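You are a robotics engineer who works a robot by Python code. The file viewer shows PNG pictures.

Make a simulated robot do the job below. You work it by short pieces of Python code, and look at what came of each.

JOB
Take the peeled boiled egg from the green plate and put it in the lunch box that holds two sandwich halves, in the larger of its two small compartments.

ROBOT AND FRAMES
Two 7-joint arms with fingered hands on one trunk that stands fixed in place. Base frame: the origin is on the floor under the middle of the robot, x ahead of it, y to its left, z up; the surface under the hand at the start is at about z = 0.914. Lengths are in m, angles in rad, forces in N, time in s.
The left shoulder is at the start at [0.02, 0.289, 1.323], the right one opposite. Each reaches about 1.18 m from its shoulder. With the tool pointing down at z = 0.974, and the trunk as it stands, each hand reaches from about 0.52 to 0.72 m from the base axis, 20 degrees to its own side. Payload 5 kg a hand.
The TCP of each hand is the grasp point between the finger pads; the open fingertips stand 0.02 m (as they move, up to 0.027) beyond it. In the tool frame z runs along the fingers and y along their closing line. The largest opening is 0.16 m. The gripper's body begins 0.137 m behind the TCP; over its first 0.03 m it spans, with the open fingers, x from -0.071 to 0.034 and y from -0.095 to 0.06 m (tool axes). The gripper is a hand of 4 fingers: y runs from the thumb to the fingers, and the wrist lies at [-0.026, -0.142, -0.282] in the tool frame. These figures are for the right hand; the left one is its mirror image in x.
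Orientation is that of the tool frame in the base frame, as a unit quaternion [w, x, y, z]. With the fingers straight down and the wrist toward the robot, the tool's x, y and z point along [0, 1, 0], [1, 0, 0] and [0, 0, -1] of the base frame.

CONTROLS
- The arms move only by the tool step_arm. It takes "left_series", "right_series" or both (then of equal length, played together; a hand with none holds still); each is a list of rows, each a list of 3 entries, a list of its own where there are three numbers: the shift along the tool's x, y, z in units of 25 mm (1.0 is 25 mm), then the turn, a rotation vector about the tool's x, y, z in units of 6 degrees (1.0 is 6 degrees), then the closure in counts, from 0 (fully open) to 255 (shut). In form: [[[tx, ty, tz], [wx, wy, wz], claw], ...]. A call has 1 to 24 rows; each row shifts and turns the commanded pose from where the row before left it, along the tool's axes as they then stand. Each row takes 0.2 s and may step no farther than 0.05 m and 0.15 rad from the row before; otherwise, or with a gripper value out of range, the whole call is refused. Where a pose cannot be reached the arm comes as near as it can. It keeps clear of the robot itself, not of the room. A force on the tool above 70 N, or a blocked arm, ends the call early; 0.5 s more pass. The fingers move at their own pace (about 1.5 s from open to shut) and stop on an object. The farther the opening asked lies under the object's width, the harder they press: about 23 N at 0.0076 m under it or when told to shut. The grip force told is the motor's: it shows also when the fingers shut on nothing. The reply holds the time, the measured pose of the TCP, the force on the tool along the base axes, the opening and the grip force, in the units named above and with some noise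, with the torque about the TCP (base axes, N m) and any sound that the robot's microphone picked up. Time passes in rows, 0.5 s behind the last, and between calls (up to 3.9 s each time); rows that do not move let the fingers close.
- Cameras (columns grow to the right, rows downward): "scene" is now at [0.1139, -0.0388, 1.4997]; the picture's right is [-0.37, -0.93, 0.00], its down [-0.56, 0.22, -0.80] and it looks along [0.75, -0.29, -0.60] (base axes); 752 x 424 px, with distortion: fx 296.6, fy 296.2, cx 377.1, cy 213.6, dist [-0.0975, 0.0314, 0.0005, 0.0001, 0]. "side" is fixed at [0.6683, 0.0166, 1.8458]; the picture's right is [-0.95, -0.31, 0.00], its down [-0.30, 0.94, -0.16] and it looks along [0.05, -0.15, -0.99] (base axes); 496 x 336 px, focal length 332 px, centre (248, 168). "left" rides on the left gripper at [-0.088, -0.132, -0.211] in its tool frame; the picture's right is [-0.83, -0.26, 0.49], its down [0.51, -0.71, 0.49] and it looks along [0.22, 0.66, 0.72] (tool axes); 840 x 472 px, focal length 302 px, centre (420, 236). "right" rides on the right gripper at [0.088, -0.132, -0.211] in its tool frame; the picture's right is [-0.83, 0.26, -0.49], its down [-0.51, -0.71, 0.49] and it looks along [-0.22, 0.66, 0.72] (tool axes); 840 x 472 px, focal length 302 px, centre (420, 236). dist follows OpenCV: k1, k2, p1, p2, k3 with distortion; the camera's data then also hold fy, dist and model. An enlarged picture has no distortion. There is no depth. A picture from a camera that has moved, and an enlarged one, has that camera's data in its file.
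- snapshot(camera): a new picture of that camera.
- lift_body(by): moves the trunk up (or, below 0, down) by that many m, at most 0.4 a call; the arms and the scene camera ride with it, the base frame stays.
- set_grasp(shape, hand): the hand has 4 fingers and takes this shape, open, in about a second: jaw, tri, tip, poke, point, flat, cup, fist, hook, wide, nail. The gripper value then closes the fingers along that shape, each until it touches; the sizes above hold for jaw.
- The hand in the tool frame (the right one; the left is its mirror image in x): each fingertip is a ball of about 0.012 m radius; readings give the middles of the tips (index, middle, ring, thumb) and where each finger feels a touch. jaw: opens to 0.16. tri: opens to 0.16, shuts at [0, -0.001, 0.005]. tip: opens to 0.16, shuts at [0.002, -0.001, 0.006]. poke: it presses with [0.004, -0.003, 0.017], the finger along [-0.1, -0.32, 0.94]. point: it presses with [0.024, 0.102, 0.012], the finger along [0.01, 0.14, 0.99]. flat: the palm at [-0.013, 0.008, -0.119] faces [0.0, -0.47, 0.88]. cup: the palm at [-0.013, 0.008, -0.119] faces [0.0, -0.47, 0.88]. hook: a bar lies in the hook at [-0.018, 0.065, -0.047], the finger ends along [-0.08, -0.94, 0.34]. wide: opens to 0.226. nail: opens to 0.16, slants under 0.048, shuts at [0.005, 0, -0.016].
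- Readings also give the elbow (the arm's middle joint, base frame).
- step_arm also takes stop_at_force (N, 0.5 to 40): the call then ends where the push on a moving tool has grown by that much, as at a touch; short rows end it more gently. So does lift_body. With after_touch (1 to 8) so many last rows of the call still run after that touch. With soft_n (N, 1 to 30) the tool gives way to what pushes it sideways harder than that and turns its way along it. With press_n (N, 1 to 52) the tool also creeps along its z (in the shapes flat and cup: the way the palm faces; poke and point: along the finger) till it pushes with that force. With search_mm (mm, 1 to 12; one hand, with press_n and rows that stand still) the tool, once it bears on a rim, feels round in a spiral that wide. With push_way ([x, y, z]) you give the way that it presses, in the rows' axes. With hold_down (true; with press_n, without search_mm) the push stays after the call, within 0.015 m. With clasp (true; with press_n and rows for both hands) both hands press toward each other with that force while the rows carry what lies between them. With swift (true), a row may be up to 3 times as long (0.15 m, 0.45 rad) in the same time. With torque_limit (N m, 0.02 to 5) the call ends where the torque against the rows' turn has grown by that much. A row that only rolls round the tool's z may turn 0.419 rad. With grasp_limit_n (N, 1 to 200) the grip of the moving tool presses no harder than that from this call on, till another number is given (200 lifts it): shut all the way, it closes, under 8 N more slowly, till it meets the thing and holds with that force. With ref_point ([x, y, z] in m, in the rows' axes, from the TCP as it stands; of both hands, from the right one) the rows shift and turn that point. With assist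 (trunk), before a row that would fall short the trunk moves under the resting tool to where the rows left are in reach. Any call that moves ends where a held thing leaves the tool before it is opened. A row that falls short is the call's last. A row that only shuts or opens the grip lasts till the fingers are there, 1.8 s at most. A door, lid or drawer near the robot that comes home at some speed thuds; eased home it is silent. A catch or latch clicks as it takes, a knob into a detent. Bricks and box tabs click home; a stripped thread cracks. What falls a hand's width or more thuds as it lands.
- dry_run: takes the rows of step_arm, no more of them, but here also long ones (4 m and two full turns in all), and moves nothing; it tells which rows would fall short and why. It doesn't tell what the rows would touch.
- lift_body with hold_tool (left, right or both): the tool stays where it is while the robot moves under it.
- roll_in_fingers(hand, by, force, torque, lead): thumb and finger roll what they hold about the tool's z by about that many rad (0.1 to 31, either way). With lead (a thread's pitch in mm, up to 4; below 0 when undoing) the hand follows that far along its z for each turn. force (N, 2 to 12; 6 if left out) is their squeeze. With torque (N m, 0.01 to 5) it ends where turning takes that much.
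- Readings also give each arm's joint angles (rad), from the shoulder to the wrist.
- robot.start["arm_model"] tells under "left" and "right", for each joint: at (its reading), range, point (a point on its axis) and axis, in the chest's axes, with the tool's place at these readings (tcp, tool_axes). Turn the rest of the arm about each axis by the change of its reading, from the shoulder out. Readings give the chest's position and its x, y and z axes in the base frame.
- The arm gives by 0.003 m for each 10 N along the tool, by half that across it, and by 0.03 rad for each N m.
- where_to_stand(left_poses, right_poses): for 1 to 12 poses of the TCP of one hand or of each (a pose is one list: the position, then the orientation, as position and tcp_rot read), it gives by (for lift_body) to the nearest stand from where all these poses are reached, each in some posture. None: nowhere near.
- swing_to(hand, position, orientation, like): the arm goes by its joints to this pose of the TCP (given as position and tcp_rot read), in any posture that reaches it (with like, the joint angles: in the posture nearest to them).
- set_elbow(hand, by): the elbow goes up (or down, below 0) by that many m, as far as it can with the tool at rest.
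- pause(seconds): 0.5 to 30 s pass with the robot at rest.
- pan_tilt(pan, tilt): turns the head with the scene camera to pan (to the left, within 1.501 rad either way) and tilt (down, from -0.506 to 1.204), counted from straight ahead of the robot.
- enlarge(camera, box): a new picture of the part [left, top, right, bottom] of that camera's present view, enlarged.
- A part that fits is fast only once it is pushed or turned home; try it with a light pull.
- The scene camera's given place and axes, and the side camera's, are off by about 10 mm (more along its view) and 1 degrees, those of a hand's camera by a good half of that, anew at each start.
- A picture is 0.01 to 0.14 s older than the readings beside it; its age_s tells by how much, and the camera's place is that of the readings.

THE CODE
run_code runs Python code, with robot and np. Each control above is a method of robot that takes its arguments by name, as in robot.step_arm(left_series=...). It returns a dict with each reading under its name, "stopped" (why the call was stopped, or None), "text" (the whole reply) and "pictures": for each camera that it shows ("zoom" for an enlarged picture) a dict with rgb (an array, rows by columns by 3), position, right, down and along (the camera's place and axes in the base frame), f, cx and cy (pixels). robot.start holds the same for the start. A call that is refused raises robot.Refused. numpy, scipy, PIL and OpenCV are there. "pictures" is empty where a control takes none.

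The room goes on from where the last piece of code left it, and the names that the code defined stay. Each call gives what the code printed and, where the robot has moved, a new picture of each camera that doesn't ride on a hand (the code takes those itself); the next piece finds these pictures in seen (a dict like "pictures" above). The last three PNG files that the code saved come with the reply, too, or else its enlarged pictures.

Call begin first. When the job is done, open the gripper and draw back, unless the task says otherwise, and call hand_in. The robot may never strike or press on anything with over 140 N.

Request:
begin()

```text
The code runs in /workdir/runs/start0.
time: 0.0
left_position: [0.765, 0.215, 1.1515]
left_tcp_rot: [-0.001, 0.707, 0.707, 0.0]
left_contact_force: [0.1, 0.0, -0.2]
left_moment: [0.03, 0.01, -0.01]
left_finger_gap: 0.1596
left_finger_force: 0.1
left_shape: jaw
left_fingertips: [[-0.0112, 0.0908, 0.0049], [0.0182, 0.0917, 0.0055], [0.0483, 0.0935, -0.0006], [-0.001, -0.0924, 0.0032]]
left_joint angles: [2.597, -0.101, 0.012, 1.749, 0.134, -0.195, -0.033]
left_elbow: [0.2794, 0.242, 1.6883]
right_position: [0.6752, -0.4252, 1.1131]
right_tcp_rot: [-0.001, 0.707, 0.707, 0.0]
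right_contact_force: [-0.3, -0.7, 0.4]
right_moment: [-0.01, 0.0, 0.06]
right_finger_gap: 0.1598
right_finger_force: 0.0
right_shape: jaw
right_fingertips: [[0.0113, 0.0908, 0.0046], [-0.0195, 0.0913, 0.0066], [-0.0483, 0.0925, -0.0002], [-0.0005, -0.0934, 0.0029]]
right_joint angles: [2.71, 0.323, -0.148, 1.974, -0.279, -0.058, -0.075]
right_elbow: [0.2273, -0.4356, 1.695]
trunk travel left (down, up): [-0.325, 0.365]
chest position: [0.0107, -0.0028, 1.3225]
chest axes: [[1.0, 0.0, -0.0075], [0.0, 1.0, 0.0016], [0.0075, -0.0016, 1.0]]
head pan, tilt: [-0.375, 0.632]
at 0 s; pictures: scene, side
```

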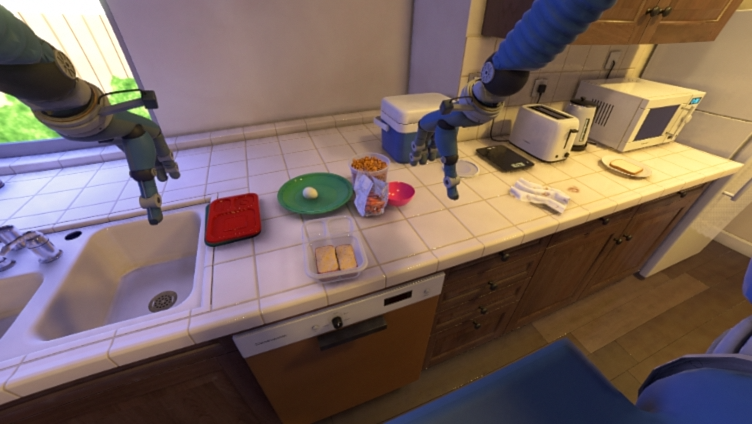

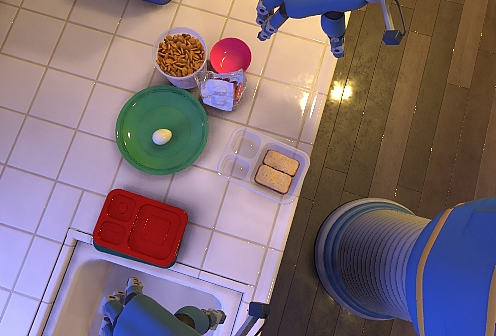

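```python
print(robot.start.keys())
for k,v in robot.start['pictures'].items():
    print(k,{a:(b if a!='rgb' else b.shape) for a,b in v.items()})
z1=robot.enlarge(camera='side',box=[205,110,325,215])
z2=robot.enlarge(camera='scene',box=[270,160,400,290])
z3=robot.enlarge(camera='side',box=[110,80,220,185])
print(z1['text'])
print({a:(b if a!='rgb' else b.shape) for a,b in z1['pictures']['zoom'].items()})
```

```text
dict_keys(['stopped', 'text', 'time', 'left_position', 'left_tcp_rot', 'left_contact_force', 'left_moment', 'left_finger_gap', 'left_finger_force', 'left_shape', 'left_fingertips', 'left_joint angles', 'left_elbow', 'right_position', 'right_tcp_rot', 'right_contact_force', 'right_moment', 'right_finger_gap', 'right_finger_force', 'right_shape', 'right_fingertips', 'right_joint angles', 'right_elbow', 'trunk travel left (down, up)', 'chest position', 'chest axes', 'head pan, tilt', 'pictures', 'arm_model'])
scene {'position': array([ 0.1139, -0.0388,  1.4997]), 'right': array([-0.3658, -0.9307,  0.0013]), 'down': array([-0.5556,  0.2173, -0.8025]), 'along': array([ 0.7467, -0.2943, -0.5966]), 'f': 296.6, 'cx': 377.1, 'cy': 213.6, 'fy': 296.2, 'dist': array([-0.0975,  0.0314,  0.0005,  0.0001,  0.    ]), 'model': 'radial', 'age_s': 0.021, 'rgb': (424, 752, 3)}
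right {'position': array([ 0.5434, -0.3371,  1.3246]), 'right': array([ 0.2598, -0.8347,  0.4855]), 'down': array([-0.7096, -0.506 , -0.4903]), 'along': array([ 0.655 , -0.2171, -0.7238]), 'f': 302.3, 'cx': 420.0, 'cy': 236.0, 'age_s': 0.016, 'rgb': (472, 840, 3)}
left {'position': array([0.634 , 0.1269, 1.3626]), 'right': array([-0.2589, -0.8341, -0.487 ]), 'down': array([-0.7092,  0.5065, -0.4904]), 'along': array([ 0.6557,  0.2184, -0.7227]), 'f': 302.3, 'cx': 420.0, 'cy': 236.0, 'age_s': 0.037, 'rgb': (472, 840, 3)}
side {'position': array([0.6683, 0.0166, 1.8458]), 'right': array([-0.9521, -0.3057,  0.    ]), 'down': array([-0.3018,  0.9401, -0.1584]), 'along': array([ 0.0484, -0.1509, -0.9874]), 'f': 331.7, 'cx': 248.0, 'cy': 168.0, 'age_s': 0.051, 'rgb': (336, 496, 3)}
3.20 times; it has an f, cx and cy of its own
{'position': array([0.6683, 0.0166, 1.8458]), 'right': array([-0.9521, -0.3057,  0.    ]), 'down': array([-0.3018,  0.9401, -0.1584]), 'along': array([ 0.0484, -0.1509, -0.9874]), 'f': 1061.4, 'cx': 193.6, 'cy': 185.6, 'age_s': 0.051, 'rgb': (336, 496, 3)}
at 0 s; pictures: 002_zoom.png, 003_zoom.png, 004_zoom.png
```

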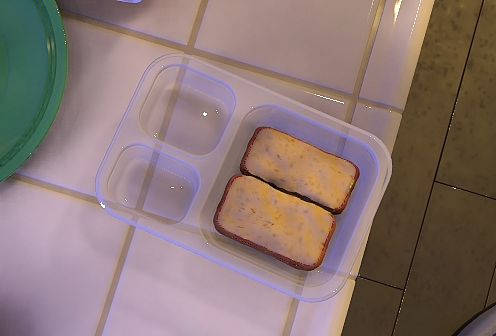

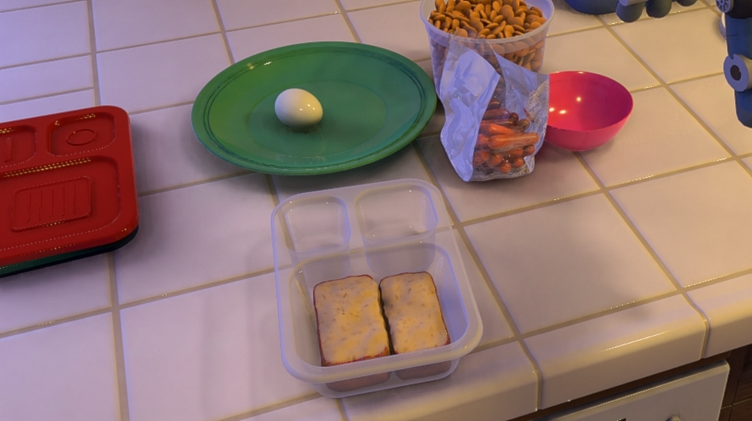

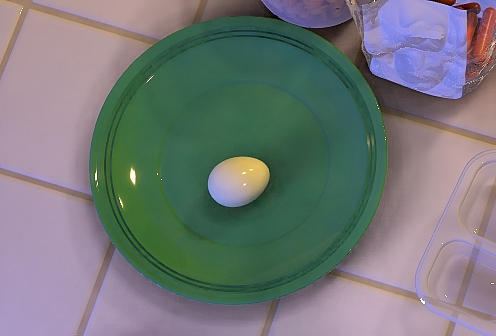

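```python
import cv2
from PIL import Image
from scipy.spatial.transform import Rotation as R
def ray(p,u,v):
    if p.get('dist') is not None:
        K=np.array([[p['f'],0,p['cx']],[0,p.get('fy',p['f']),p['cy']],[0,0,1]])
        x,y=cv2.undistortPoints(np.array([[[u,v]]],float),K,np.array(p['dist']))[0,0]
    else:
        x=(u-p['cx'])/p['f'];y=(v-p['cy'])/p.get('fy',p['f'])
    d=np.array(p['right'])*x+np.array(p['down'])*y+np.array(p['along'])
    return np.array(p['position']),d/np.linalg.norm(d)
def onz(p,u,v,z):
    o,d=ray(p,u,v);return o+d*(z-o[2])/d[2]
def tri(*obs):
    A=np.zeros((3,3));b=np.zeros(3);rs=[]
    for p,u,v in obs:
        o,d=ray(p,u,v);M=np.eye(3)-np.outer(d,d);A+=M;b+=M@o;rs.append((o,M))
    x=np.linalg.solve(A,b)
    return x,[round(np.linalg.norm(M@(x-o)),4) for o,M in rs]
def proj(p,X):
    d=np.array(X)-p['position'];z=d@p['along']
    return np.array([p['cx']+p['f']*(d@p['right'])/z,p['cy']+p.get('fy',p['f'])*(d@p['down'])/z])
np.set_printoptions(precision=4,suppress=True)
Z1,Z2,Z3=[z['pictures']['zoom'] for z in (z1,z2,z3)]
print('egg',tri((Z2,298,108),(Z3,239,181)))
print('egg ends',onz(Z3,208,190,.94),onz(Z3,270,172,.94))
print('big small',tri((Z2,396,212),(Z1,188,108)))
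print('small small',tri((Z2,316,222),(Z1,152,185)))
for n,(u,v) in dict(a=(165,50),b=(395,140),c=(335,305),d=(92,200)).items(): print(n,onz(Z1,u,v,.96))
for c in ['left','right']:
    Image.fromarray(robot.start['pictures'][c]['rgb']).save(c+'.png')
print(robot.start['arm_model'])
```

```text
egg (array([ 0.9588, -0.1308,  0.9726]), [np.float64(0.0029), np.float64(0.0029)])
egg ends [ 0.9926 -0.1174  0.94  ] [ 0.9464 -0.1493  0.94  ]
big small (array([ 0.7344, -0.1753,  0.9914]), [np.float64(0.001), np.float64(0.001)])
small small (array([ 0.7424, -0.1065,  0.994 ]), [np.float64(0.0028), np.float64(0.0028)])
a [ 0.7714 -0.2241  0.96  ]
b [ 0.5605 -0.2086  0.96  ]
c [ 0.5693 -0.0591  0.96  ]
d [ 0.7895 -0.0809  0.96  ]
{'left': {'at': [2.59653, -0.10071, 0.01187, 1.7483, 0.13439, -0.196, -0.03368], 'range': [[-1.15192, 2.96706], [-0.40143, 2.56563], [-2.56563, 2.56563], [0.03491, 2.51327], [-2.86234, 2.86234], [-2.00713, 2.00713], [-3.00197, 3.00197]], 'point': [[0.0101, 0.2103, 0.0007], [0.0101, 0.2911, 0.0006], [0.0785, 0.2778, 0.1152], [0.2677, 0.2463, 0.365], [0.39, 0.2435, 0.3044], [0.6019, 0.245, 0.1203], [0.6356, 0.2449, 0.0768]], 'axis': [[0.0, -1.0, 0.0016], [-0.859, 0.0008, 0.512], [-0.5094, 0.0992, -0.8548], [0.0617, 0.995, 0.0787], [-0.7548, -0.0051, 0.6559], [0.0264, -0.9994, 0.0226], [-0.6127, 0.0017, 0.7903]], 'slides': [False, False, False, False, False, False, False], 'tcp': [0.7482, 0.218, -0.1596], 'tool_axes': [[0.0002, 1.0, -0.002], [0.9999, -0.0002, 0.0137], [0.0137, -0.002, -0.9999]]}, 'right': {'at': [2.70997, 0.32219, -0.14853, 1.97467, -0.27873, -0.05829, -0.07505], 'range': [[-1.15192, 2.96706], [-0.40143, 2.56563], [-2.56563, 2.56563], [0.03491, 2.51327], [-2.86234, 2.86234], [-2.00713, 2.00713], [-3.00197, 3.00197]], 'point': [[0.0101, -0.2062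, 0.0013], [0.0101, -0.287, 0.0015], [0.0625, -0.3293, 0.1175], [0.2152, -0.4329, 0.3727], [0.3265, -0.4456, 0.2947], [0.5112, -0.4473, 0.0833], [0.5449, -0.4473, 0.0398]], 'axis': [[0.0, -1.0, 0.0016], [0.9114, -0.0007, -0.4115], [0.3903, -0.3153, 0.865], [0.2638, 0.9385, 0.223], [0.6578, -0.0059, -0.7532], [-0.0594, -0.9973, -0.0441], [0.6129, -0.0016, -0.7902]], 'slides': [False, False, False, False, False, False, False], 'tcp': [0.6575, -0.4214, -0.1967], 'tool_axes': [[0.0002, 1.0, -0.0018], [0.9999, -0.0002, 0.0139], [0.0139, -0.0018, -0.9999]]}}
at 0 s; pictures: left.png, right.png
```

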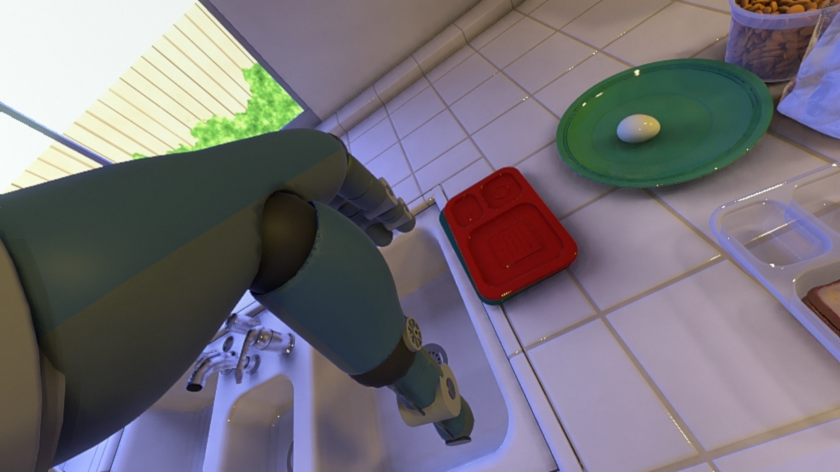

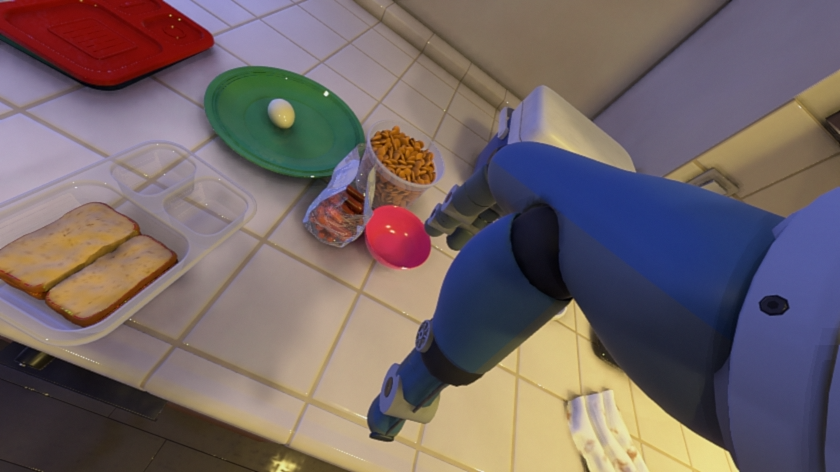

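```python
S=robot.start['pictures']
print(tri((S['left'],638.5,128.5),(S['right'],281,113.5)))
print(tri((S['left'],638.5,128.5),(S['right'],281,113.5),(Z2,298,108),(Z3,239,181)))
print(tri((S['left'],638.5,128.5),(S['right'],281,113.5),(Z3,239,181)))
a=robot.enlarge(camera='right',box=[90,120,270,260])['pictures']['zoom']
b=robot.enlarge(camera='left',box=[690,150,840,320])['pictures']['zoom']
c=robot.enlarge(camera='side',box=[212,120,272,190])['pictures']['zoom']
```

```text
(array([ 0.9767, -0.1421,  0.9324]), [np.float64(0.0013), np.float64(0.0013)])
(array([ 0.9702, -0.1373,  0.9479]), [np.float64(0.0042), np.float64(0.0124), np.float64(0.0153), np.float64(0.006)])
(array([ 0.9744, -0.1393,  0.9331]), [np.float64(0.0033), np.float64(0.0031), np.float64(0.0053)])
at 0 s; pictures: 005_zoom.png, 006_zoom.png, 007_zoom.png
```

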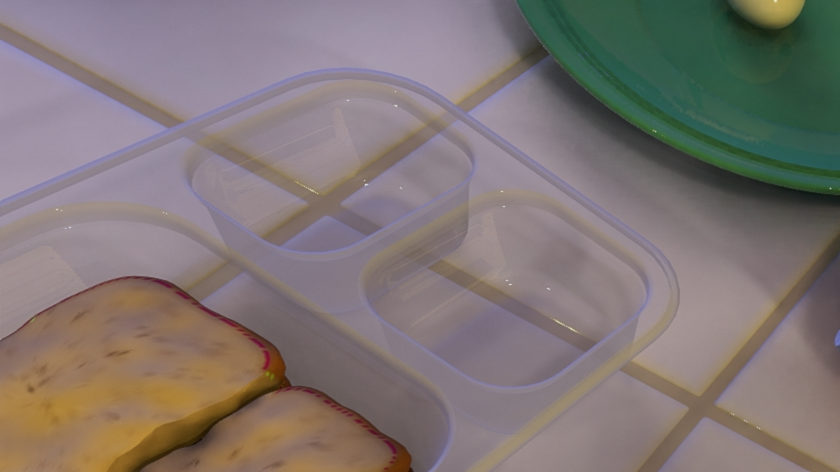

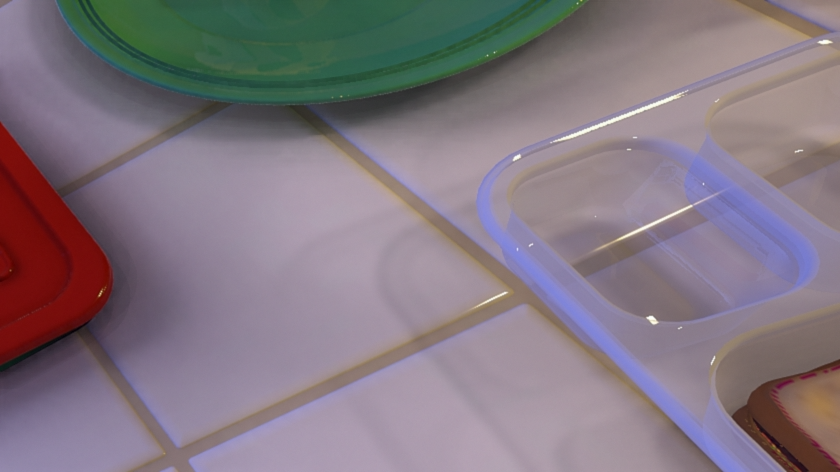

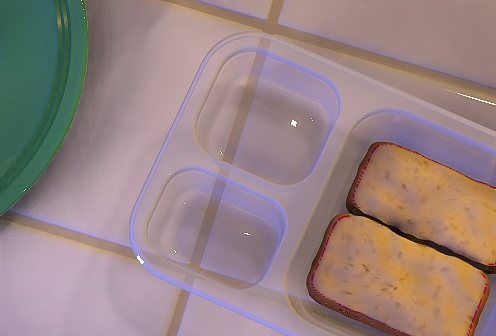

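```python
def q2R(q): return R.from_quat([q[1],q[2],q[3],q[0]])
def R2q(r):
    q=r.as_quat();return [float(q[3]),float(q[0]),float(q[1]),float(q[2])]
R0=R.from_matrix(np.array([[0,1,0],[1,0,0],[0,0,-1]],float).T)
def ori(yaw,ty=0,tx=0):
    return R.from_euler('z',yaw,degrees=True)*R0*R.from_euler('y',ty,degrees=True)*R.from_euler('x',tx,degrees=True)
st={'r':robot.start}
grip={'right':0,'left':0}
def pose(h='right'):
    r=st['r'];return np.array(r[h+'_position']),q2R(r[h+'_tcp_rot'])
def rows_to(p,rot,h='right',step=0.025,astep=0.1,g=None,n=None):
    p0,r0=pose(h)
    if rot is None: rot=r0
    rv=(r0.inv()*rot).as_rotvec();d=np.array(p)-p0
    if n is None: n=max(1,int(np.ceil(max(np.linalg.norm(d)/step,np.linalg.norm(rv)/astep))))
    rows=[];rc=r0
    for i in range(n):
        rows.append([(rc.inv().apply(d/n)/0.025).tolist(),(np.degrees(rv/n)/6).tolist(),grip[h] if g is None else g])
        rc=rc*R.from_rotvec(rv/n)
    return rows
def show(r,h='right'):
    print('t',r['time'],'stop',r['stopped'],'pos',r[h+'_position'],'q',r[h+'_tcp_rot'],'F',r[h+'_contact_force'],'gap',r[h+'_finger_gap'],'ff',r[h+'_finger_force'])
def move(p,rot=None,h='right',step=0.025,astep=0.1,**kw):
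    rows=rows_to(p,rot,h,step,astep)
    while rows:
        r=robot.step_arm(**{h+'_series':rows[:24]},**kw);st['r']=r;rows=rows[24:]
        if r['stopped']: break
    show(r,h);return r
def setg(g,h='right',n=1,**kw):
    grip[h]=g
    r=robot.step_arm(**{h+'_series':[[[0,0,0],[0,0,0],g]]*n},**kw);st['r']=r;show(r,h);return r
def snap(c,name=None):
    p=robot.snapshot(camera=c)['pictures'][c]
    if name: Image.fromarray(p['rgb']).save(name)
    return p
for ty in [0,10,20,-10,-20]:
    o=ori(-55,ty)
    print(ty,o.as_matrix()[:,2],robot.where_to_stand(right_poses=[[0.975,-0.141,0.935]+R2q(o)])['text'])
r=robot.set_grasp(shape='tri',hand='right');st['r']=r;print(r['right_fingertips'])
r=setg(170);print(r['right_fingertips'])
snap('right','tri.png')
r=robot.set_grasp(shape='tip',hand='right');st['r']=r;print(r['right_fingertips'])
r=setg(170);print(r['text'])
snap('right','tip.png')
robot.enlarge(camera='scene',box=[380,80,520,220])
```

```text
0 [ 0.  0. -1.] by: None
10 [ 0.1422  0.0996 -0.9848] by: None
20 [ 0.2802  0.1962 -0.9397] by: -0.1
-10 [-0.1422 -0.0996 -0.9848] by: None
-20 [-0.2802 -0.1962 -0.9397] by: None
[[0.0148, 0.0913, 0.0054], [-0.0153, 0.0922, 0.0058], [-0.0452, -0.0108, -0.084], [-0.0005, -0.0934, 0.0029]]
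t 4.1 stop None pos [0.6731, -0.4233, 1.1156] q [-0.001, 0.707, 0.707, 0.0] F [-0.7, 0.3, 0.1] gap 0.0542 ff 0.1
[[0.0148, 0.0393, 0.0057], [-0.016, 0.0384, 0.0066], [-0.0445, -0.011, -0.0865], [-0.0001, -0.04, 0.004]]
[[0.0008, 0.0896, 0.0038], [-0.0158, -0.0074, -0.0685], [-0.0445, -0.011, -0.0865], [-0.0008, -0.0912, 0.0037]]
t 7.6 stop None pos [0.6732, -0.4233, 1.1154] q [-0.001, 0.707, 0.707, 0.0] F [0.3, -0.4, 0.5] gap 0.0538 ff 0.0
time: 7.6
left_position: [0.7644, 0.2134, 1.1511]
left_tcp_rot: [-0.001, 0.707, 0.707, 0.0]
left_contact_force: [-0.5, 0.2, -0.3]
left_mean force: [0.02, 0.14, 0.16]
left_moment: [0.05, 0.03, -0.02]
left_finger_gap: 0.1596
left_finger_force: 0.1
left_shape: jaw
left_fingertips: [[-0.0112, 0.0908, 0.0049], [0.0182, 0.0917, 0.0055], [0.0483, 0.0935, -0.0006], [-0.001, -0.0924, 0.0032]]
left_joint angles: [2.597, -0.101, 0.012, 1.749, 0.134, -0.197, -0.033]
left_elbow: [0.2803, 0.2413, 1.6864]
right_position: [0.6732, -0.4233, 1.1154]
right_tcp_rot: [-0.001, 0.707, 0.707, 0.0]
right_contact_force: [0.3, -0.4, 0.5]
right_mean force: [0.04, -0.01, -0.08]
right_moment: [0.01, -0.03, 0.04]
right_finger_gap: 0.0538
right_finger_force: 0.0
right_shape: tip
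right_fingertips: [[0.0007, 0.0396, 0.0069], [-0.0158, -0.0065, -0.0742], [-0.0445, -0.011, -0.0865], [-0.0001, -0.0412, 0.0049]]
right_joint angles: [2.714, 0.321, -0.148, 1.977, -0.278, -0.063, -0.073]
right_elbow: [0.2286, -0.4316, 1.693]
right joints allow a turn about the tool's z of: [0.873, -3.316]
trunk travel left (down, up): [-0.325, 0.365]
chest position: [0.0106, -0.0028, 1.3225]
chest axes: [[1.0, 0.0, -0.0074], [0.0, 1.0, 0.0016], [0.0074, -0.0016, 1.0]]
head pan, tilt: [-0.375, 0.632]
at 8 s; pictures: scene, side, tri.png, tip.png
```

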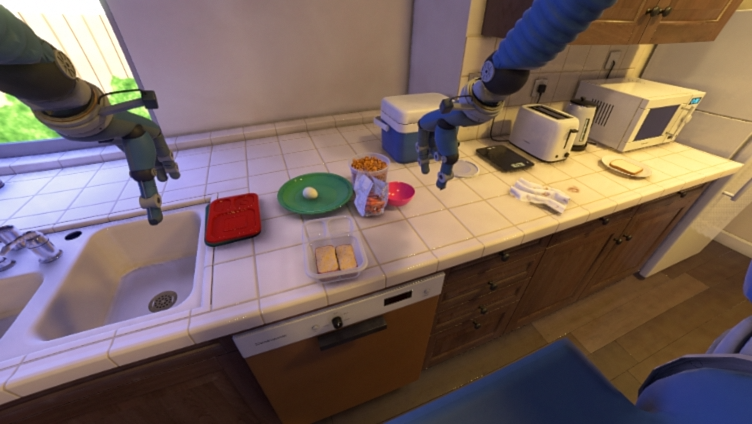

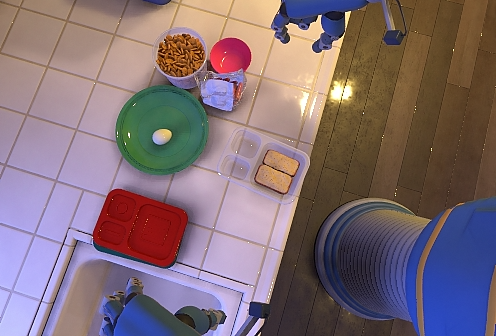

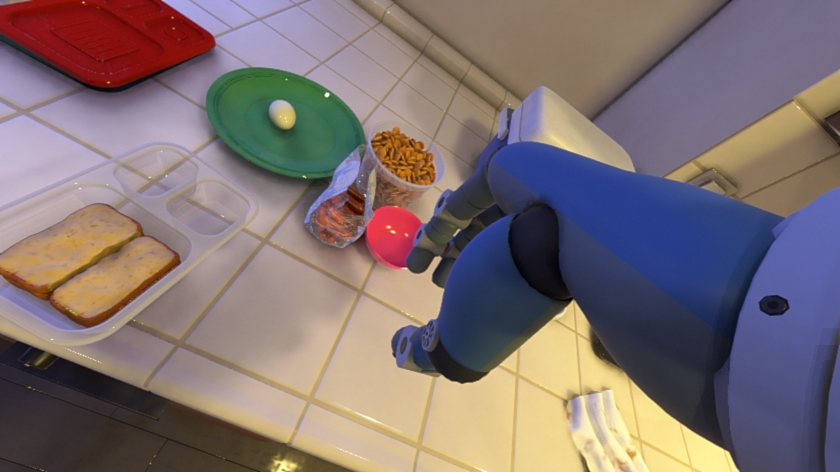

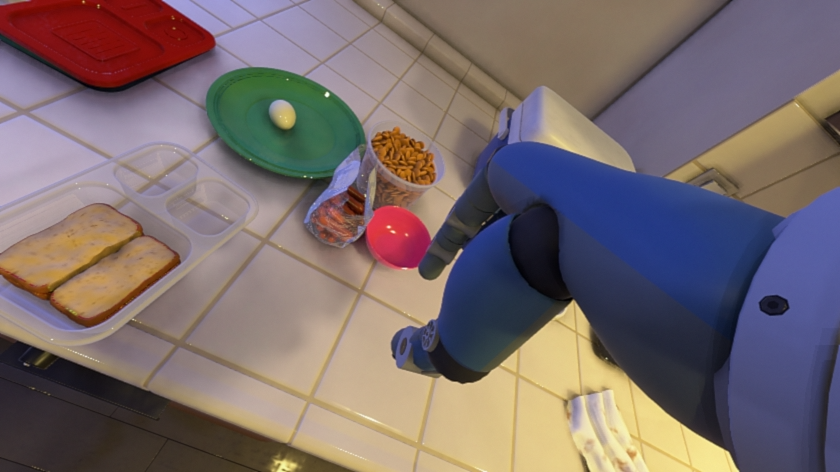

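```python
for yaw in [-55,-45,-35,-20,0,35]:
    out=[]
    for ty,tx in [(0,0),(10,0),(15,0),(20,0),(25,0),(30,0),(0,-10),(10,-10),(15,-10),(20,-10),(0,-20)]:
        o=ori(yaw,ty,tx)
        out.append(((ty,tx),robot.where_to_stand(right_poses=[[0.975,-0.141,0.935]+R2q(o)])['by']))
    print(yaw,out)
print(ori(0,0,-10).as_matrix()[:,2])
r=move([0.68,-0.30,1.13],ori(0))
V=[]
V.append(snap('right','v0.png'))
r=move([0.72,-0.20,1.10],ori(0))
V.append(snap('right','v1.png'))
L1=robot.enlarge(camera='scene',box=[270,100,420,250])['pictures']['zoom']
Image.fromarray(L1['rgb']).save('l1.png')
```

```text
-55 [((0, 0), None), ((10, 0), None), ((15, 0), None), ((20, 0), -0.1), ((25, 0), -0.1), ((30, 0), -0.1), ((0, -10), None), ((10, -10), None), ((15, -10), -0.1), ((20, -10), -0.1), ((0, -20), None)]
-45 [((0, 0), None), ((10, 0), None), ((15, 0), -0.1), ((20, 0), -0.1), ((25, 0), -0.1), ((30, 0), -0.1), ((0, -10), None), ((10, -10), -0.1), ((15, -10), -0.1), ((20, -10), -0.1), ((0, -20), None)]
-35 [((0, 0), None), ((10, 0), -0.1), ((15, 0), -0.1), ((20, 0), -0.1), ((25, 0), -0.1), ((30, 0), -0.1), ((0, -10), None), ((10, -10), -0.1), ((15, -10), -0.1), ((20, -10), -0.1), ((0, -20), -0.1)]
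-20 [((0, 0), None), ((10, 0), -0.1), ((15, 0), -0.1), ((20, 0), -0.1), ((25, 0), -0.1), ((30, 0), -0.1), ((0, -10), -0.1), ((10, -10), -0.1), ((15, -10), -0.1), ((20, -10), -0.1), ((0, -20), -0.1)]
0 [((0, 0), None), ((10, 0), -0.1), ((15, 0), -0.1), ((20, 0), -0.1), ((25, 0), -0.1), ((30, 0), -0.1), ((0, -10), -0.1), ((10, -10), -0.1), ((15, -10), -0.1), ((20, -10), -0.1), ((0, -20), -0.1)]
35 [((0, 0), None), ((10, 0), None), ((15, 0), None), ((20, 0), None), ((25, 0), None), ((30, 0), None), ((0, -10), -0.1), ((10, -10), None), ((15, -10), None), ((20, -10), None), ((0, -20), -0.1)]
[ 0.1736  0.     -0.9848]
t 9.3 stop None pos [0.6807, -0.3002, 1.1293] q [-0.001, 0.707, 0.707, -0.001] F [-0.8, -0.4, -0.2] gap 0.0538 ff 0.0
t 11.7 stop None pos [0.7182, -0.2006, 1.0989] q [0.0, 0.708, 0.707, 0.0] F [-0.2, 0.3, 0.6] gap 0.0538 ff 0.1
at 12 s; pictures: scene, side, v0.png, v1.png, l1.png
```

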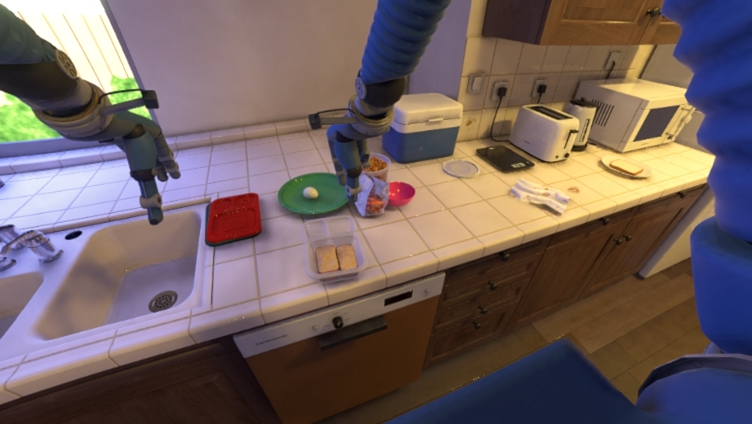

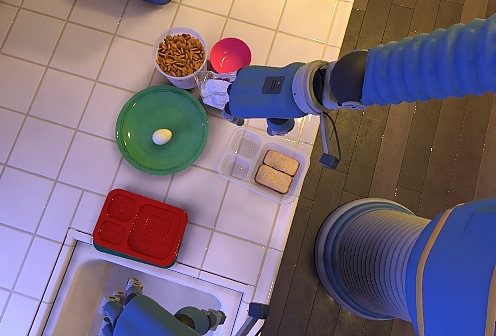

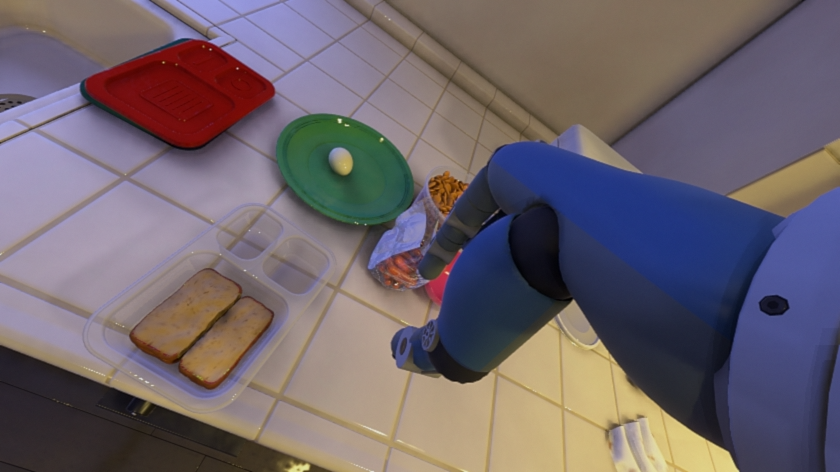

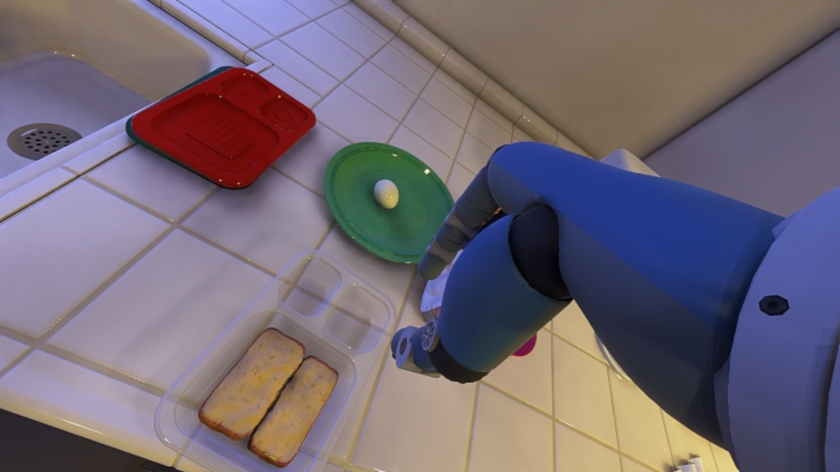

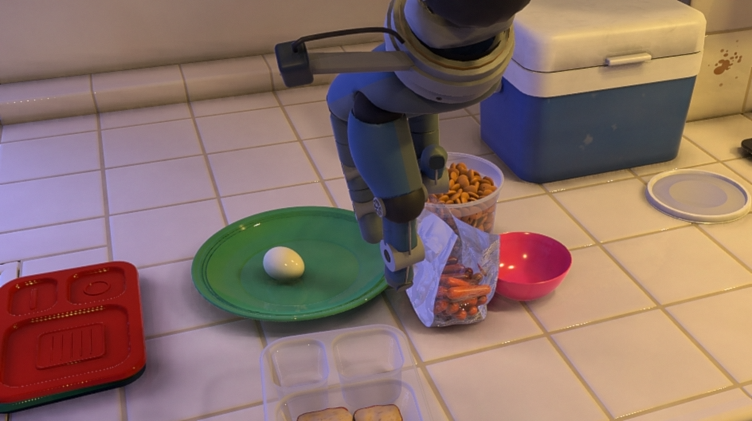

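```python
def zoom_at(c,X,half,name=None):
    p=robot.snapshot(camera=c)['pictures'][c]
    u,v=proj(p,X);H,W=p['rgb'].shape[:2]
    hw=half*W/H
    box=[int(max(0,u-hw)),int(max(0,v-half)),int(min(W,u+hw)),int(min(H,v+half))]
    z=robot.enlarge(camera=c,box=box)['pictures']['zoom']
    if name: Image.fromarray(z['rgb']).save(name)
    return z
C0=np.array([0.755,-0.16,0.95])
B1=zoom_at('right',C0,65,'b1.png')
E1=zoom_at('right',[0.975,-0.141,0.935],40)
r=move([0.84,-0.22,1.12],ori(0))
B2=zoom_at('right',C0,65,'b2.png')
E2=zoom_at('right',[0.975,-0.141,0.935],40)
LF=zoom_at('left',[0.84,-0.22,1.15],50,'lf.png')
```

```text
t 13.9 stop None pos [0.8424, -0.2199, 1.1221] q [0.0, 0.708, 0.707, 0.0] F [0.0, 0.3, 0.3] gap 0.0538 ff 0.1
Traceback (most recent call last):
  File "code6", line 16, in <module>
    LF=zoom_at('left',[0.84,-0.22,1.15],50,'lf.png')
  File "code6", line 7, in zoom_at
    z=robot.enlarge(camera=c,box=box)['pictures']['zoom']
      ~~~~~~~~~~~~~^^^^^^^^^^^^^^^^^^
Refused: -23 is not a number from 0 to 472
at 14 s; pictures: scene, side, b1.png, b2.png
```

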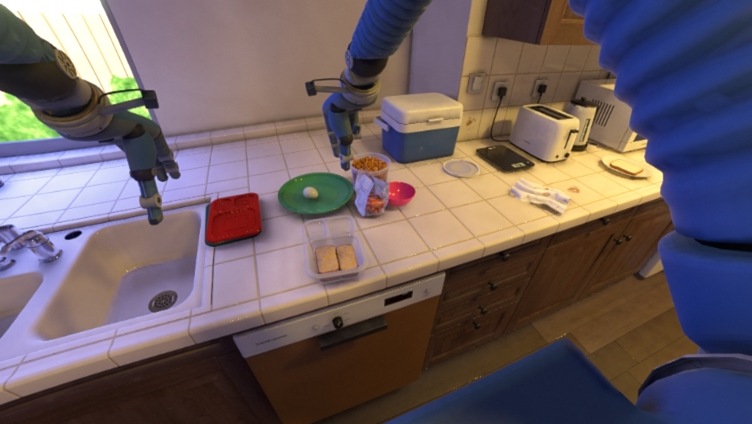

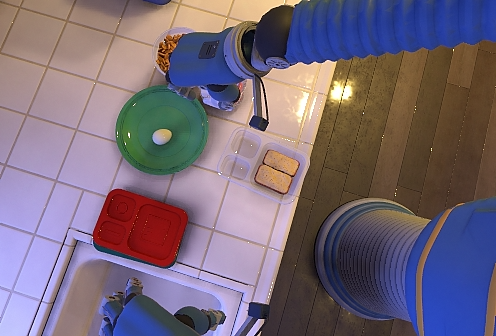

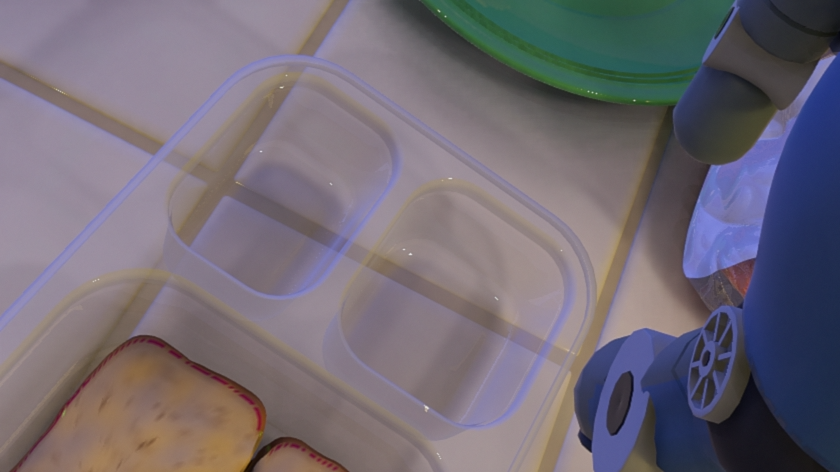

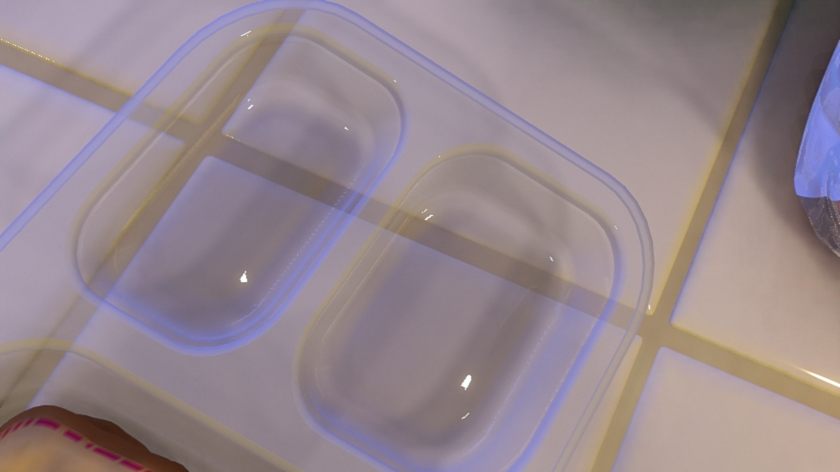

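```python
from scipy.optimize import least_squares
def sd_rr(P,cx,cy,th,hx,hy,rad):
    c_,s_=np.cos(th),np.sin(th)
    d=P[:,:2]-[cx,cy];x=np.abs(d[:,0]*c_+d[:,1]*s_)-hx+rad;y=np.abs(-d[:,0]*s_+d[:,1]*c_)-hy+rad
    return np.hypot(np.maximum(x,0),np.maximum(y,0))+np.minimum(np.maximum(x,y),0)-rad
big=[(a,[(362,282),(385,250),(440,217),(500,194),(550,207),(600,245),(647,295),(630,322),(570,366),(515,388),(470,377),(410,335)]),
     (B1,[(342,320),(356,277),(400,215),(445,183),(490,198),(545,243),(567,290),(548,345),(510,410),(475,426),(420,403),(365,363)]),
     (B2,[(300,380),(320,310),(380,232),(440,165),(485,149),(540,176),(600,220),(617,265),(590,340),(540,435),(370,457),(320,425)])]
small=[(a,[(190,180),(215,152),(290,110),(360,85),(410,96),(472,160),(455,190),(380,232),(315,253),(270,243),(220,210)]),
     (B1,[(169,215),(190,172),(250,102),(295,75),(340,95),(395,150),(380,192),(320,270),(275,296),(225,270),(185,243)]),
     (B2,[(77,255),(100,195),(170,115),(235,50),(285,32),(340,58),(402,120),(370,190),(290,300),(210,349),(150,328),(100,297)])]
def fit(obs,x0):
    def f(x):
        return np.concatenate([sd_rr(np.array([onz(p,u,v,x[6]) for u,v in pts]),*x[:6]) for p,pts in obs])
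    s=least_squares(f,x0);print(s.x,np.degrees(s.x[2]),'rms',np.sqrt(np.mean(s.fun**2)));return s.x
fb=fit(big,[.75,-.19,0,.035,.035,.015,.96])
fs=fit(small,[.75,-.12,0,.035,.03,.015,.96])
# tile crossing for the counter height
print(tri((a,328,205),(B1,222,183),(B2,205,142)))
print(tri((a,703,405),(B2,655,332)))
def eggmask(p):
    im=p['rgb'].astype(float);m=(im[...,0]>0.72*im[...,1])&(im[...,0]>55)
    n,l,s,cn=cv2.connectedComponentsWithStats(cv2.morphologyEx(m.astype(np.uint8),cv2.MORPH_OPEN,np.ones((3,3))))
    u,v=proj(p,EG);k=l[int(v),int(u)]
    cs,_=cv2.findContours((l==k).astype(np.uint8),cv2.RETR_EXTERNAL,cv2.CHAIN_APPROX_NONE)
    return max(cs,key=len)[:,0,:].astype(float)
EG=np.array([0.975,-0.141,0.935])
for i,p in enumerate([E1,E2]):
    cn=eggmask(p);im=p['rgb'].copy();im[cn[:,1].astype(int),cn[:,0].astype(int)]=[255,0,0];Image.fromarray(im).save(f'e{i}.png');print(cv2.fitEllipse(cn.astype(np.float32)))
```

```text
[ 0.7434 -0.1817 -0.1473  0.0362  0.0346  0.0199  0.9504] -8.437655796630228 rms 0.0009333581517307876
[ 0.754  -0.1116 -0.1196  0.0369  0.0271  0.0168  0.9485] -6.854020486408805 rms 0.0012157898129140456
(array([ 0.7637, -0.0912,  0.8989]), [np.float64(0.0018), np.float64(0.0011), np.float64(0.0007)])
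(array([ 0.7621, -0.2476,  0.9031]), [np.float64(0.0011), np.float64(0.0011)])
((417.98333740234375, 246.26466369628906), (136.34075927734375, 175.88560485839844), 156.8690185546875)
((421.7049255371094, 239.1784210205078), (162.8123779296875, 201.33389282226562), 161.21572875976562)
at 14 s; pictures: e0.png, e1.png
```

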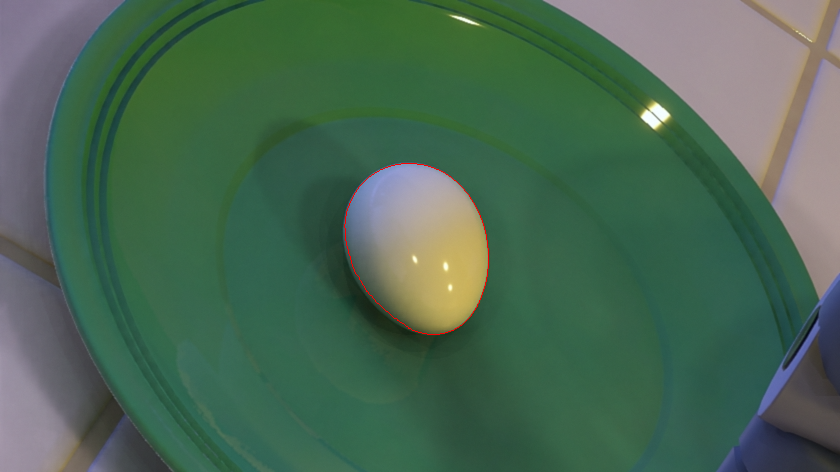

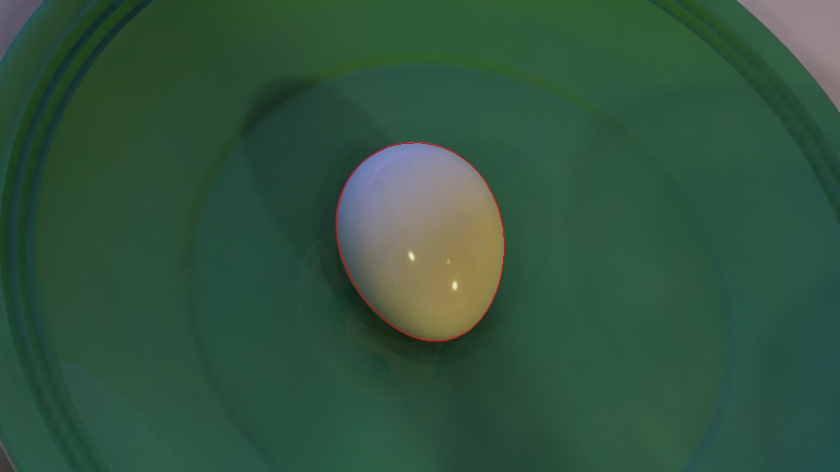

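```python
Rc_t=np.array([[-0.83,0.26,-0.49],[-0.51,-0.71,0.49],[-0.22,0.66,0.72]])
r=robot.lift_body(by=-0.1,hold_tool='both');st['r']=r;show(r);show(r,'left');print(r['right_joint angles'],r['right_elbow'],r['left_elbow'])
EV=[E1,E2]
o=ori(-52,20)
print(robot.dry_run(right_series=rows_to([0.95,-0.15,1.08],o)+[[ (o.inv().apply([0.025,0.01,-0.145])/0.025).tolist(),[0,0,0],170]])['text'])
r=move([0.90,-0.14,1.10],ori(30,0,-5))
robot.pause(seconds=0.5)
EV.append(zoom_at('right',EG,45,'e2.png'))
r=move([0.90,-0.14,1.10],ori(-25,10,0))
robot.pause(seconds=0.5)
EV.append(zoom_at('right',EG,45,'e3.png'))
print(r['right_joint angles'])
```

```text
t 16.2 stop None pos [0.8426, -0.2194, 1.1226] q [0.0, 0.708, 0.707, 0.0] F [0.3, 0.1, 0.0] gap 0.0538 ff 0.0
t 16.2 stop None pos [0.7643, 0.2145, 1.151] q [-0.001, 0.707, 0.707, 0.0] F [0.2, -0.3, 0.4] gap 0.1596 ff 0.1
[2.527, -0.042, 0.047, 1.431, -0.075, -0.443, 0.12] [0.3053, -0.2707, 1.5716] [0.2358, 0.2424, 1.6126]
every row is in reach
right fingertips at the last pose, as now bent (base frame): [[1.001, -0.168, 0.929], [0.939, -0.16, 0.999], [0.91, -0.175, 1.002], [0.95, -0.106, 0.931]]
t 18.5 stop None pos [0.9003, -0.1401, 1.0989] q [0.025, 0.498, 0.866, 0.038] F [0.3, 0.8, -0.1] gap 0.0538 ff 0.1
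t 21.6 stop None pos [0.8976, -0.138, 1.1007] q [-0.048, 0.84, 0.536, 0.073] F [1.3, 0.2, 0.7] gap 0.0538 ff 0.0
[2.398, -0.311, -0.112, 1.255, 0.08, -0.511, 0.667]
at 22 s; pictures: scene, side, e2.png, e3.png
```

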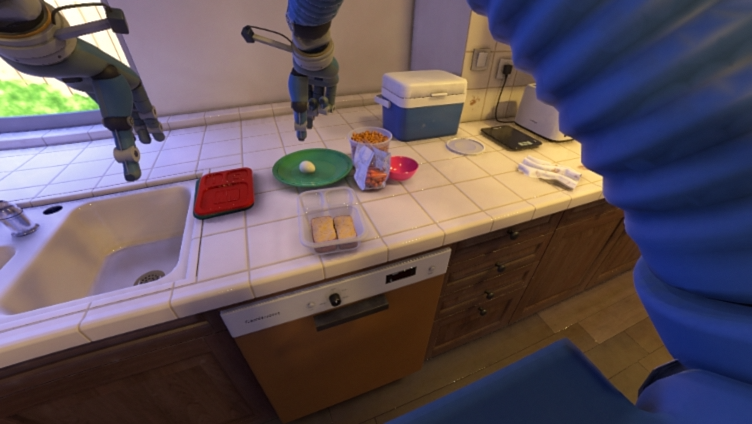

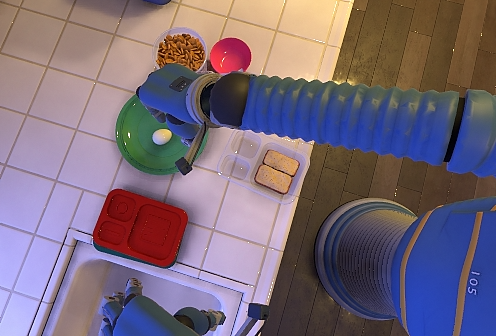

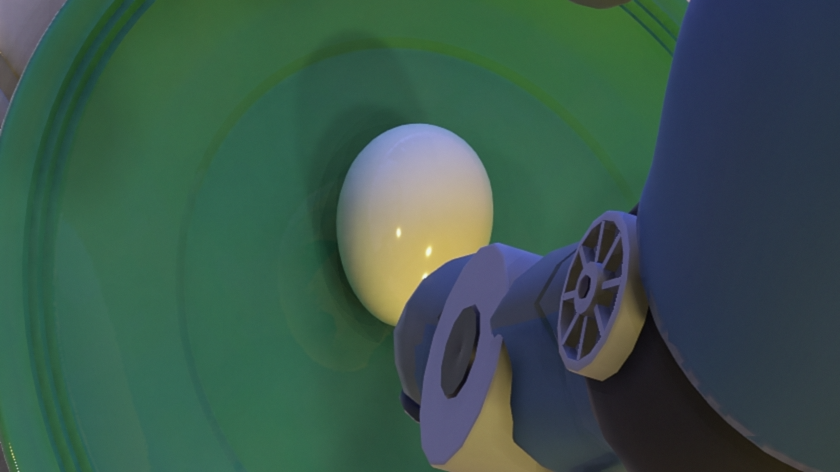

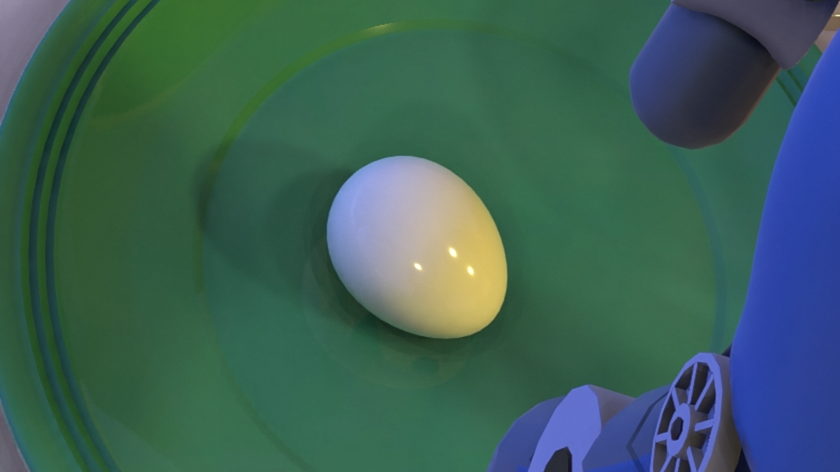

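```python
r=move([0.93,-0.16,1.05],ori(-52,20))
robot.pause(seconds=0.5)
EV.append(zoom_at('right',EG,50,'e4.png'))
print(r['right_joint angles'])
cons=[]
for i,p in enumerate(EV):
    cn=eggmask(p)
    if i==2: cn=cn[(cn[:,1]<240)|(cn[:,0]<375)&(cn[:,1]<315)&(cn[:,0]>330)];cn=cn[(cn[:,0]<500)&(cn[:,1]>115)]
    cons.append(cn[::6]);print(i,cn.min(0),cn.max(0))
def corr(p,m):
    M=np.array([p['right'],p['down'],p['along']]).T
    M2=M@R.from_rotvec(m[3:]).as_matrix()
    q=dict(p);q['position']=np.array(p['position'])+M@m[:3];q['right'],q['down'],q['along']=M2.T
    return q
def rays(p,uv):
    uv=np.array(uv,float);x=(uv[:,0]-p['cx'])/p['f'];y=(uv[:,1]-p['cy'])/p['f']
    d=np.outer(x,p['right'])+np.outer(y,p['down'])+p['along'];return np.array(p['position']),d/np.linalg.norm(d,axis=1)[:,None]
def egg_res(p,cn,e):
    c0=e[:3];ax=np.array([np.cos(e[3])*np.cos(e[4]),np.sin(e[3])*np.cos(e[4]),np.sin(e[4])]);A,B=e[5],e[6]
    T=np.eye(3)/B+np.outer(ax,ax)*(1/A-1/B)
    o,d=rays(p,cn);o=T@(o-c0);d=d@T;d/=np.linalg.norm(d,axis=1)[:,None]
    return (np.linalg.norm(np.cross(o,d),axis=1)-1)*B
Image.fromarray(np.vstack([EV[3]['rgb']])).save('e3.png')
```

```text
t 24.5 stop None pos [0.9305, -0.1608, 1.0512] q [-0.056, 0.931, 0.32, 0.166] F [-0.8, 0.5, 0.6] gap 0.0538 ff 0.0
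[2.297, -0.38, -0.166, 1.244, -0.223, -0.497, 1.485]
0 [344. 163.] [488. 334.]
1 [336. 142.] [504. 340.]
2 [338. 124.] [493. 314.]
3 [327. 156.] [507. 338.]
4 [312. 158.] [530. 337.]
at 25 s; pictures: scene, side, e4.png, e3.png
```

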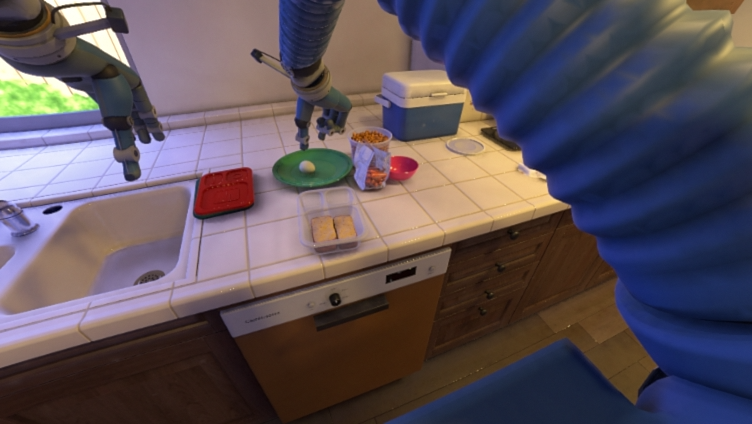

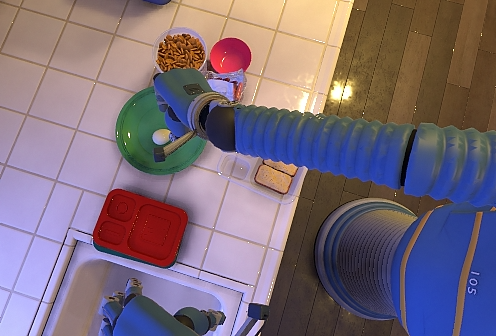

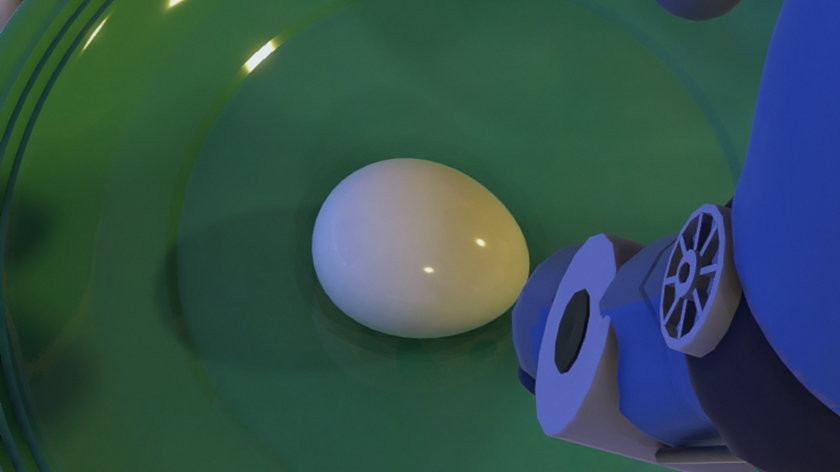

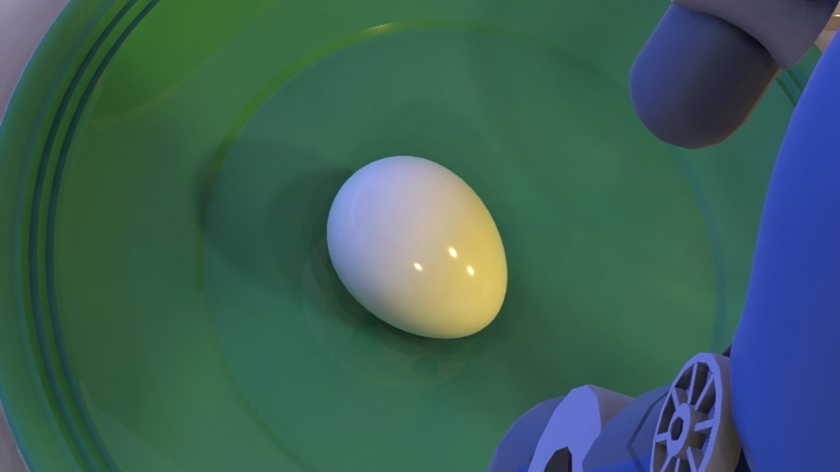

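```python
tiles=[[(a,328,205),(B1,222,183),(B2,205,142)],[(a,703,405),(B2,655,332)]]
def F(x,w=1):
    m=x[:6];e=x[6:13];res=[m[:3]/0.005,m[3:]/0.01]
    for p,cn in zip(EV,cons):
        res.append(egg_res(corr(p,m),cn,e)/0.0008/np.sqrt(len(cn)/4))
    for k,obs in enumerate(tiles):
        X=np.r_[x[13+2*k:15+2*k],x[17]]
        for p,u,v in obs:
            o,d=ray(corr(p,m),u,v);res.append(np.cross(X-o,d)/0.0015)
    return np.concatenate(res)
x0=np.r_[np.zeros(6),EG,0.6,0,0.027,0.021,0.7637,-0.0912,0.7621,-0.2476,0.905]
s=least_squares(F,x0);sd=np.sqrt(np.diag(np.linalg.inv(s.jac.T@s.jac)))
print(s.x,'\n',sd,s.cost,np.degrees(s.x[9:11]))
for p,cn in zip(EV,cons): print(np.sqrt(np.mean(egg_res(corr(p,s.x[:6]),cn,s.x[6:13])**2)))
# fingertip check
pp,rr=np.array([0.8976,-0.138,1.1007]),q2R([-0.048,0.84,0.536,0.073])
tipw=pp+rr.apply([0.0003,0.0396,0.0060])
print(proj(EV[3],tipw),proj(corr(EV[3],s.x[:6]),tipw), EV[3]['f']*0.012/0.288)
print([ (np.array(p['position'])).round(4) for p in EV])
```

```text
[-0.0004  0.0026 -0.0087  0.0068 -0.0065 -0.0009  0.9734 -0.1354  0.9325
  0.7232 -0.0159  0.0279  0.0209  0.7555 -0.0872  0.7559 -0.2431  0.9071] 
 [0.0028 0.003  0.0032 0.0059 0.0063 0.004  0.0017 0.0008 0.0055 0.0893
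 0.1597 0.0009 0.0003 0.0019 0.0014 0.002  0.0014 0.0043] 10.348189396295089 [41.4388 -0.9096]
0.0005923163684547766
0.0005732591030801324
0.0004672400704209605
0.000951655823113727
0.000774151375789033
[704.6142  79.0458] [714.8057  71.5031] 66.05833333333335
[array([ 0.5861, -0.1113,  1.3098]), array([ 0.7102, -0.1311,  1.3339]), array([ 0.7253, -0.1374,  1.2972]), array([ 0.7994, -0.0371,  1.3249]), array([ 0.8582, -0.0516,  1.2781])]
at 25 s; pictures: none, as the robot has not moved
```

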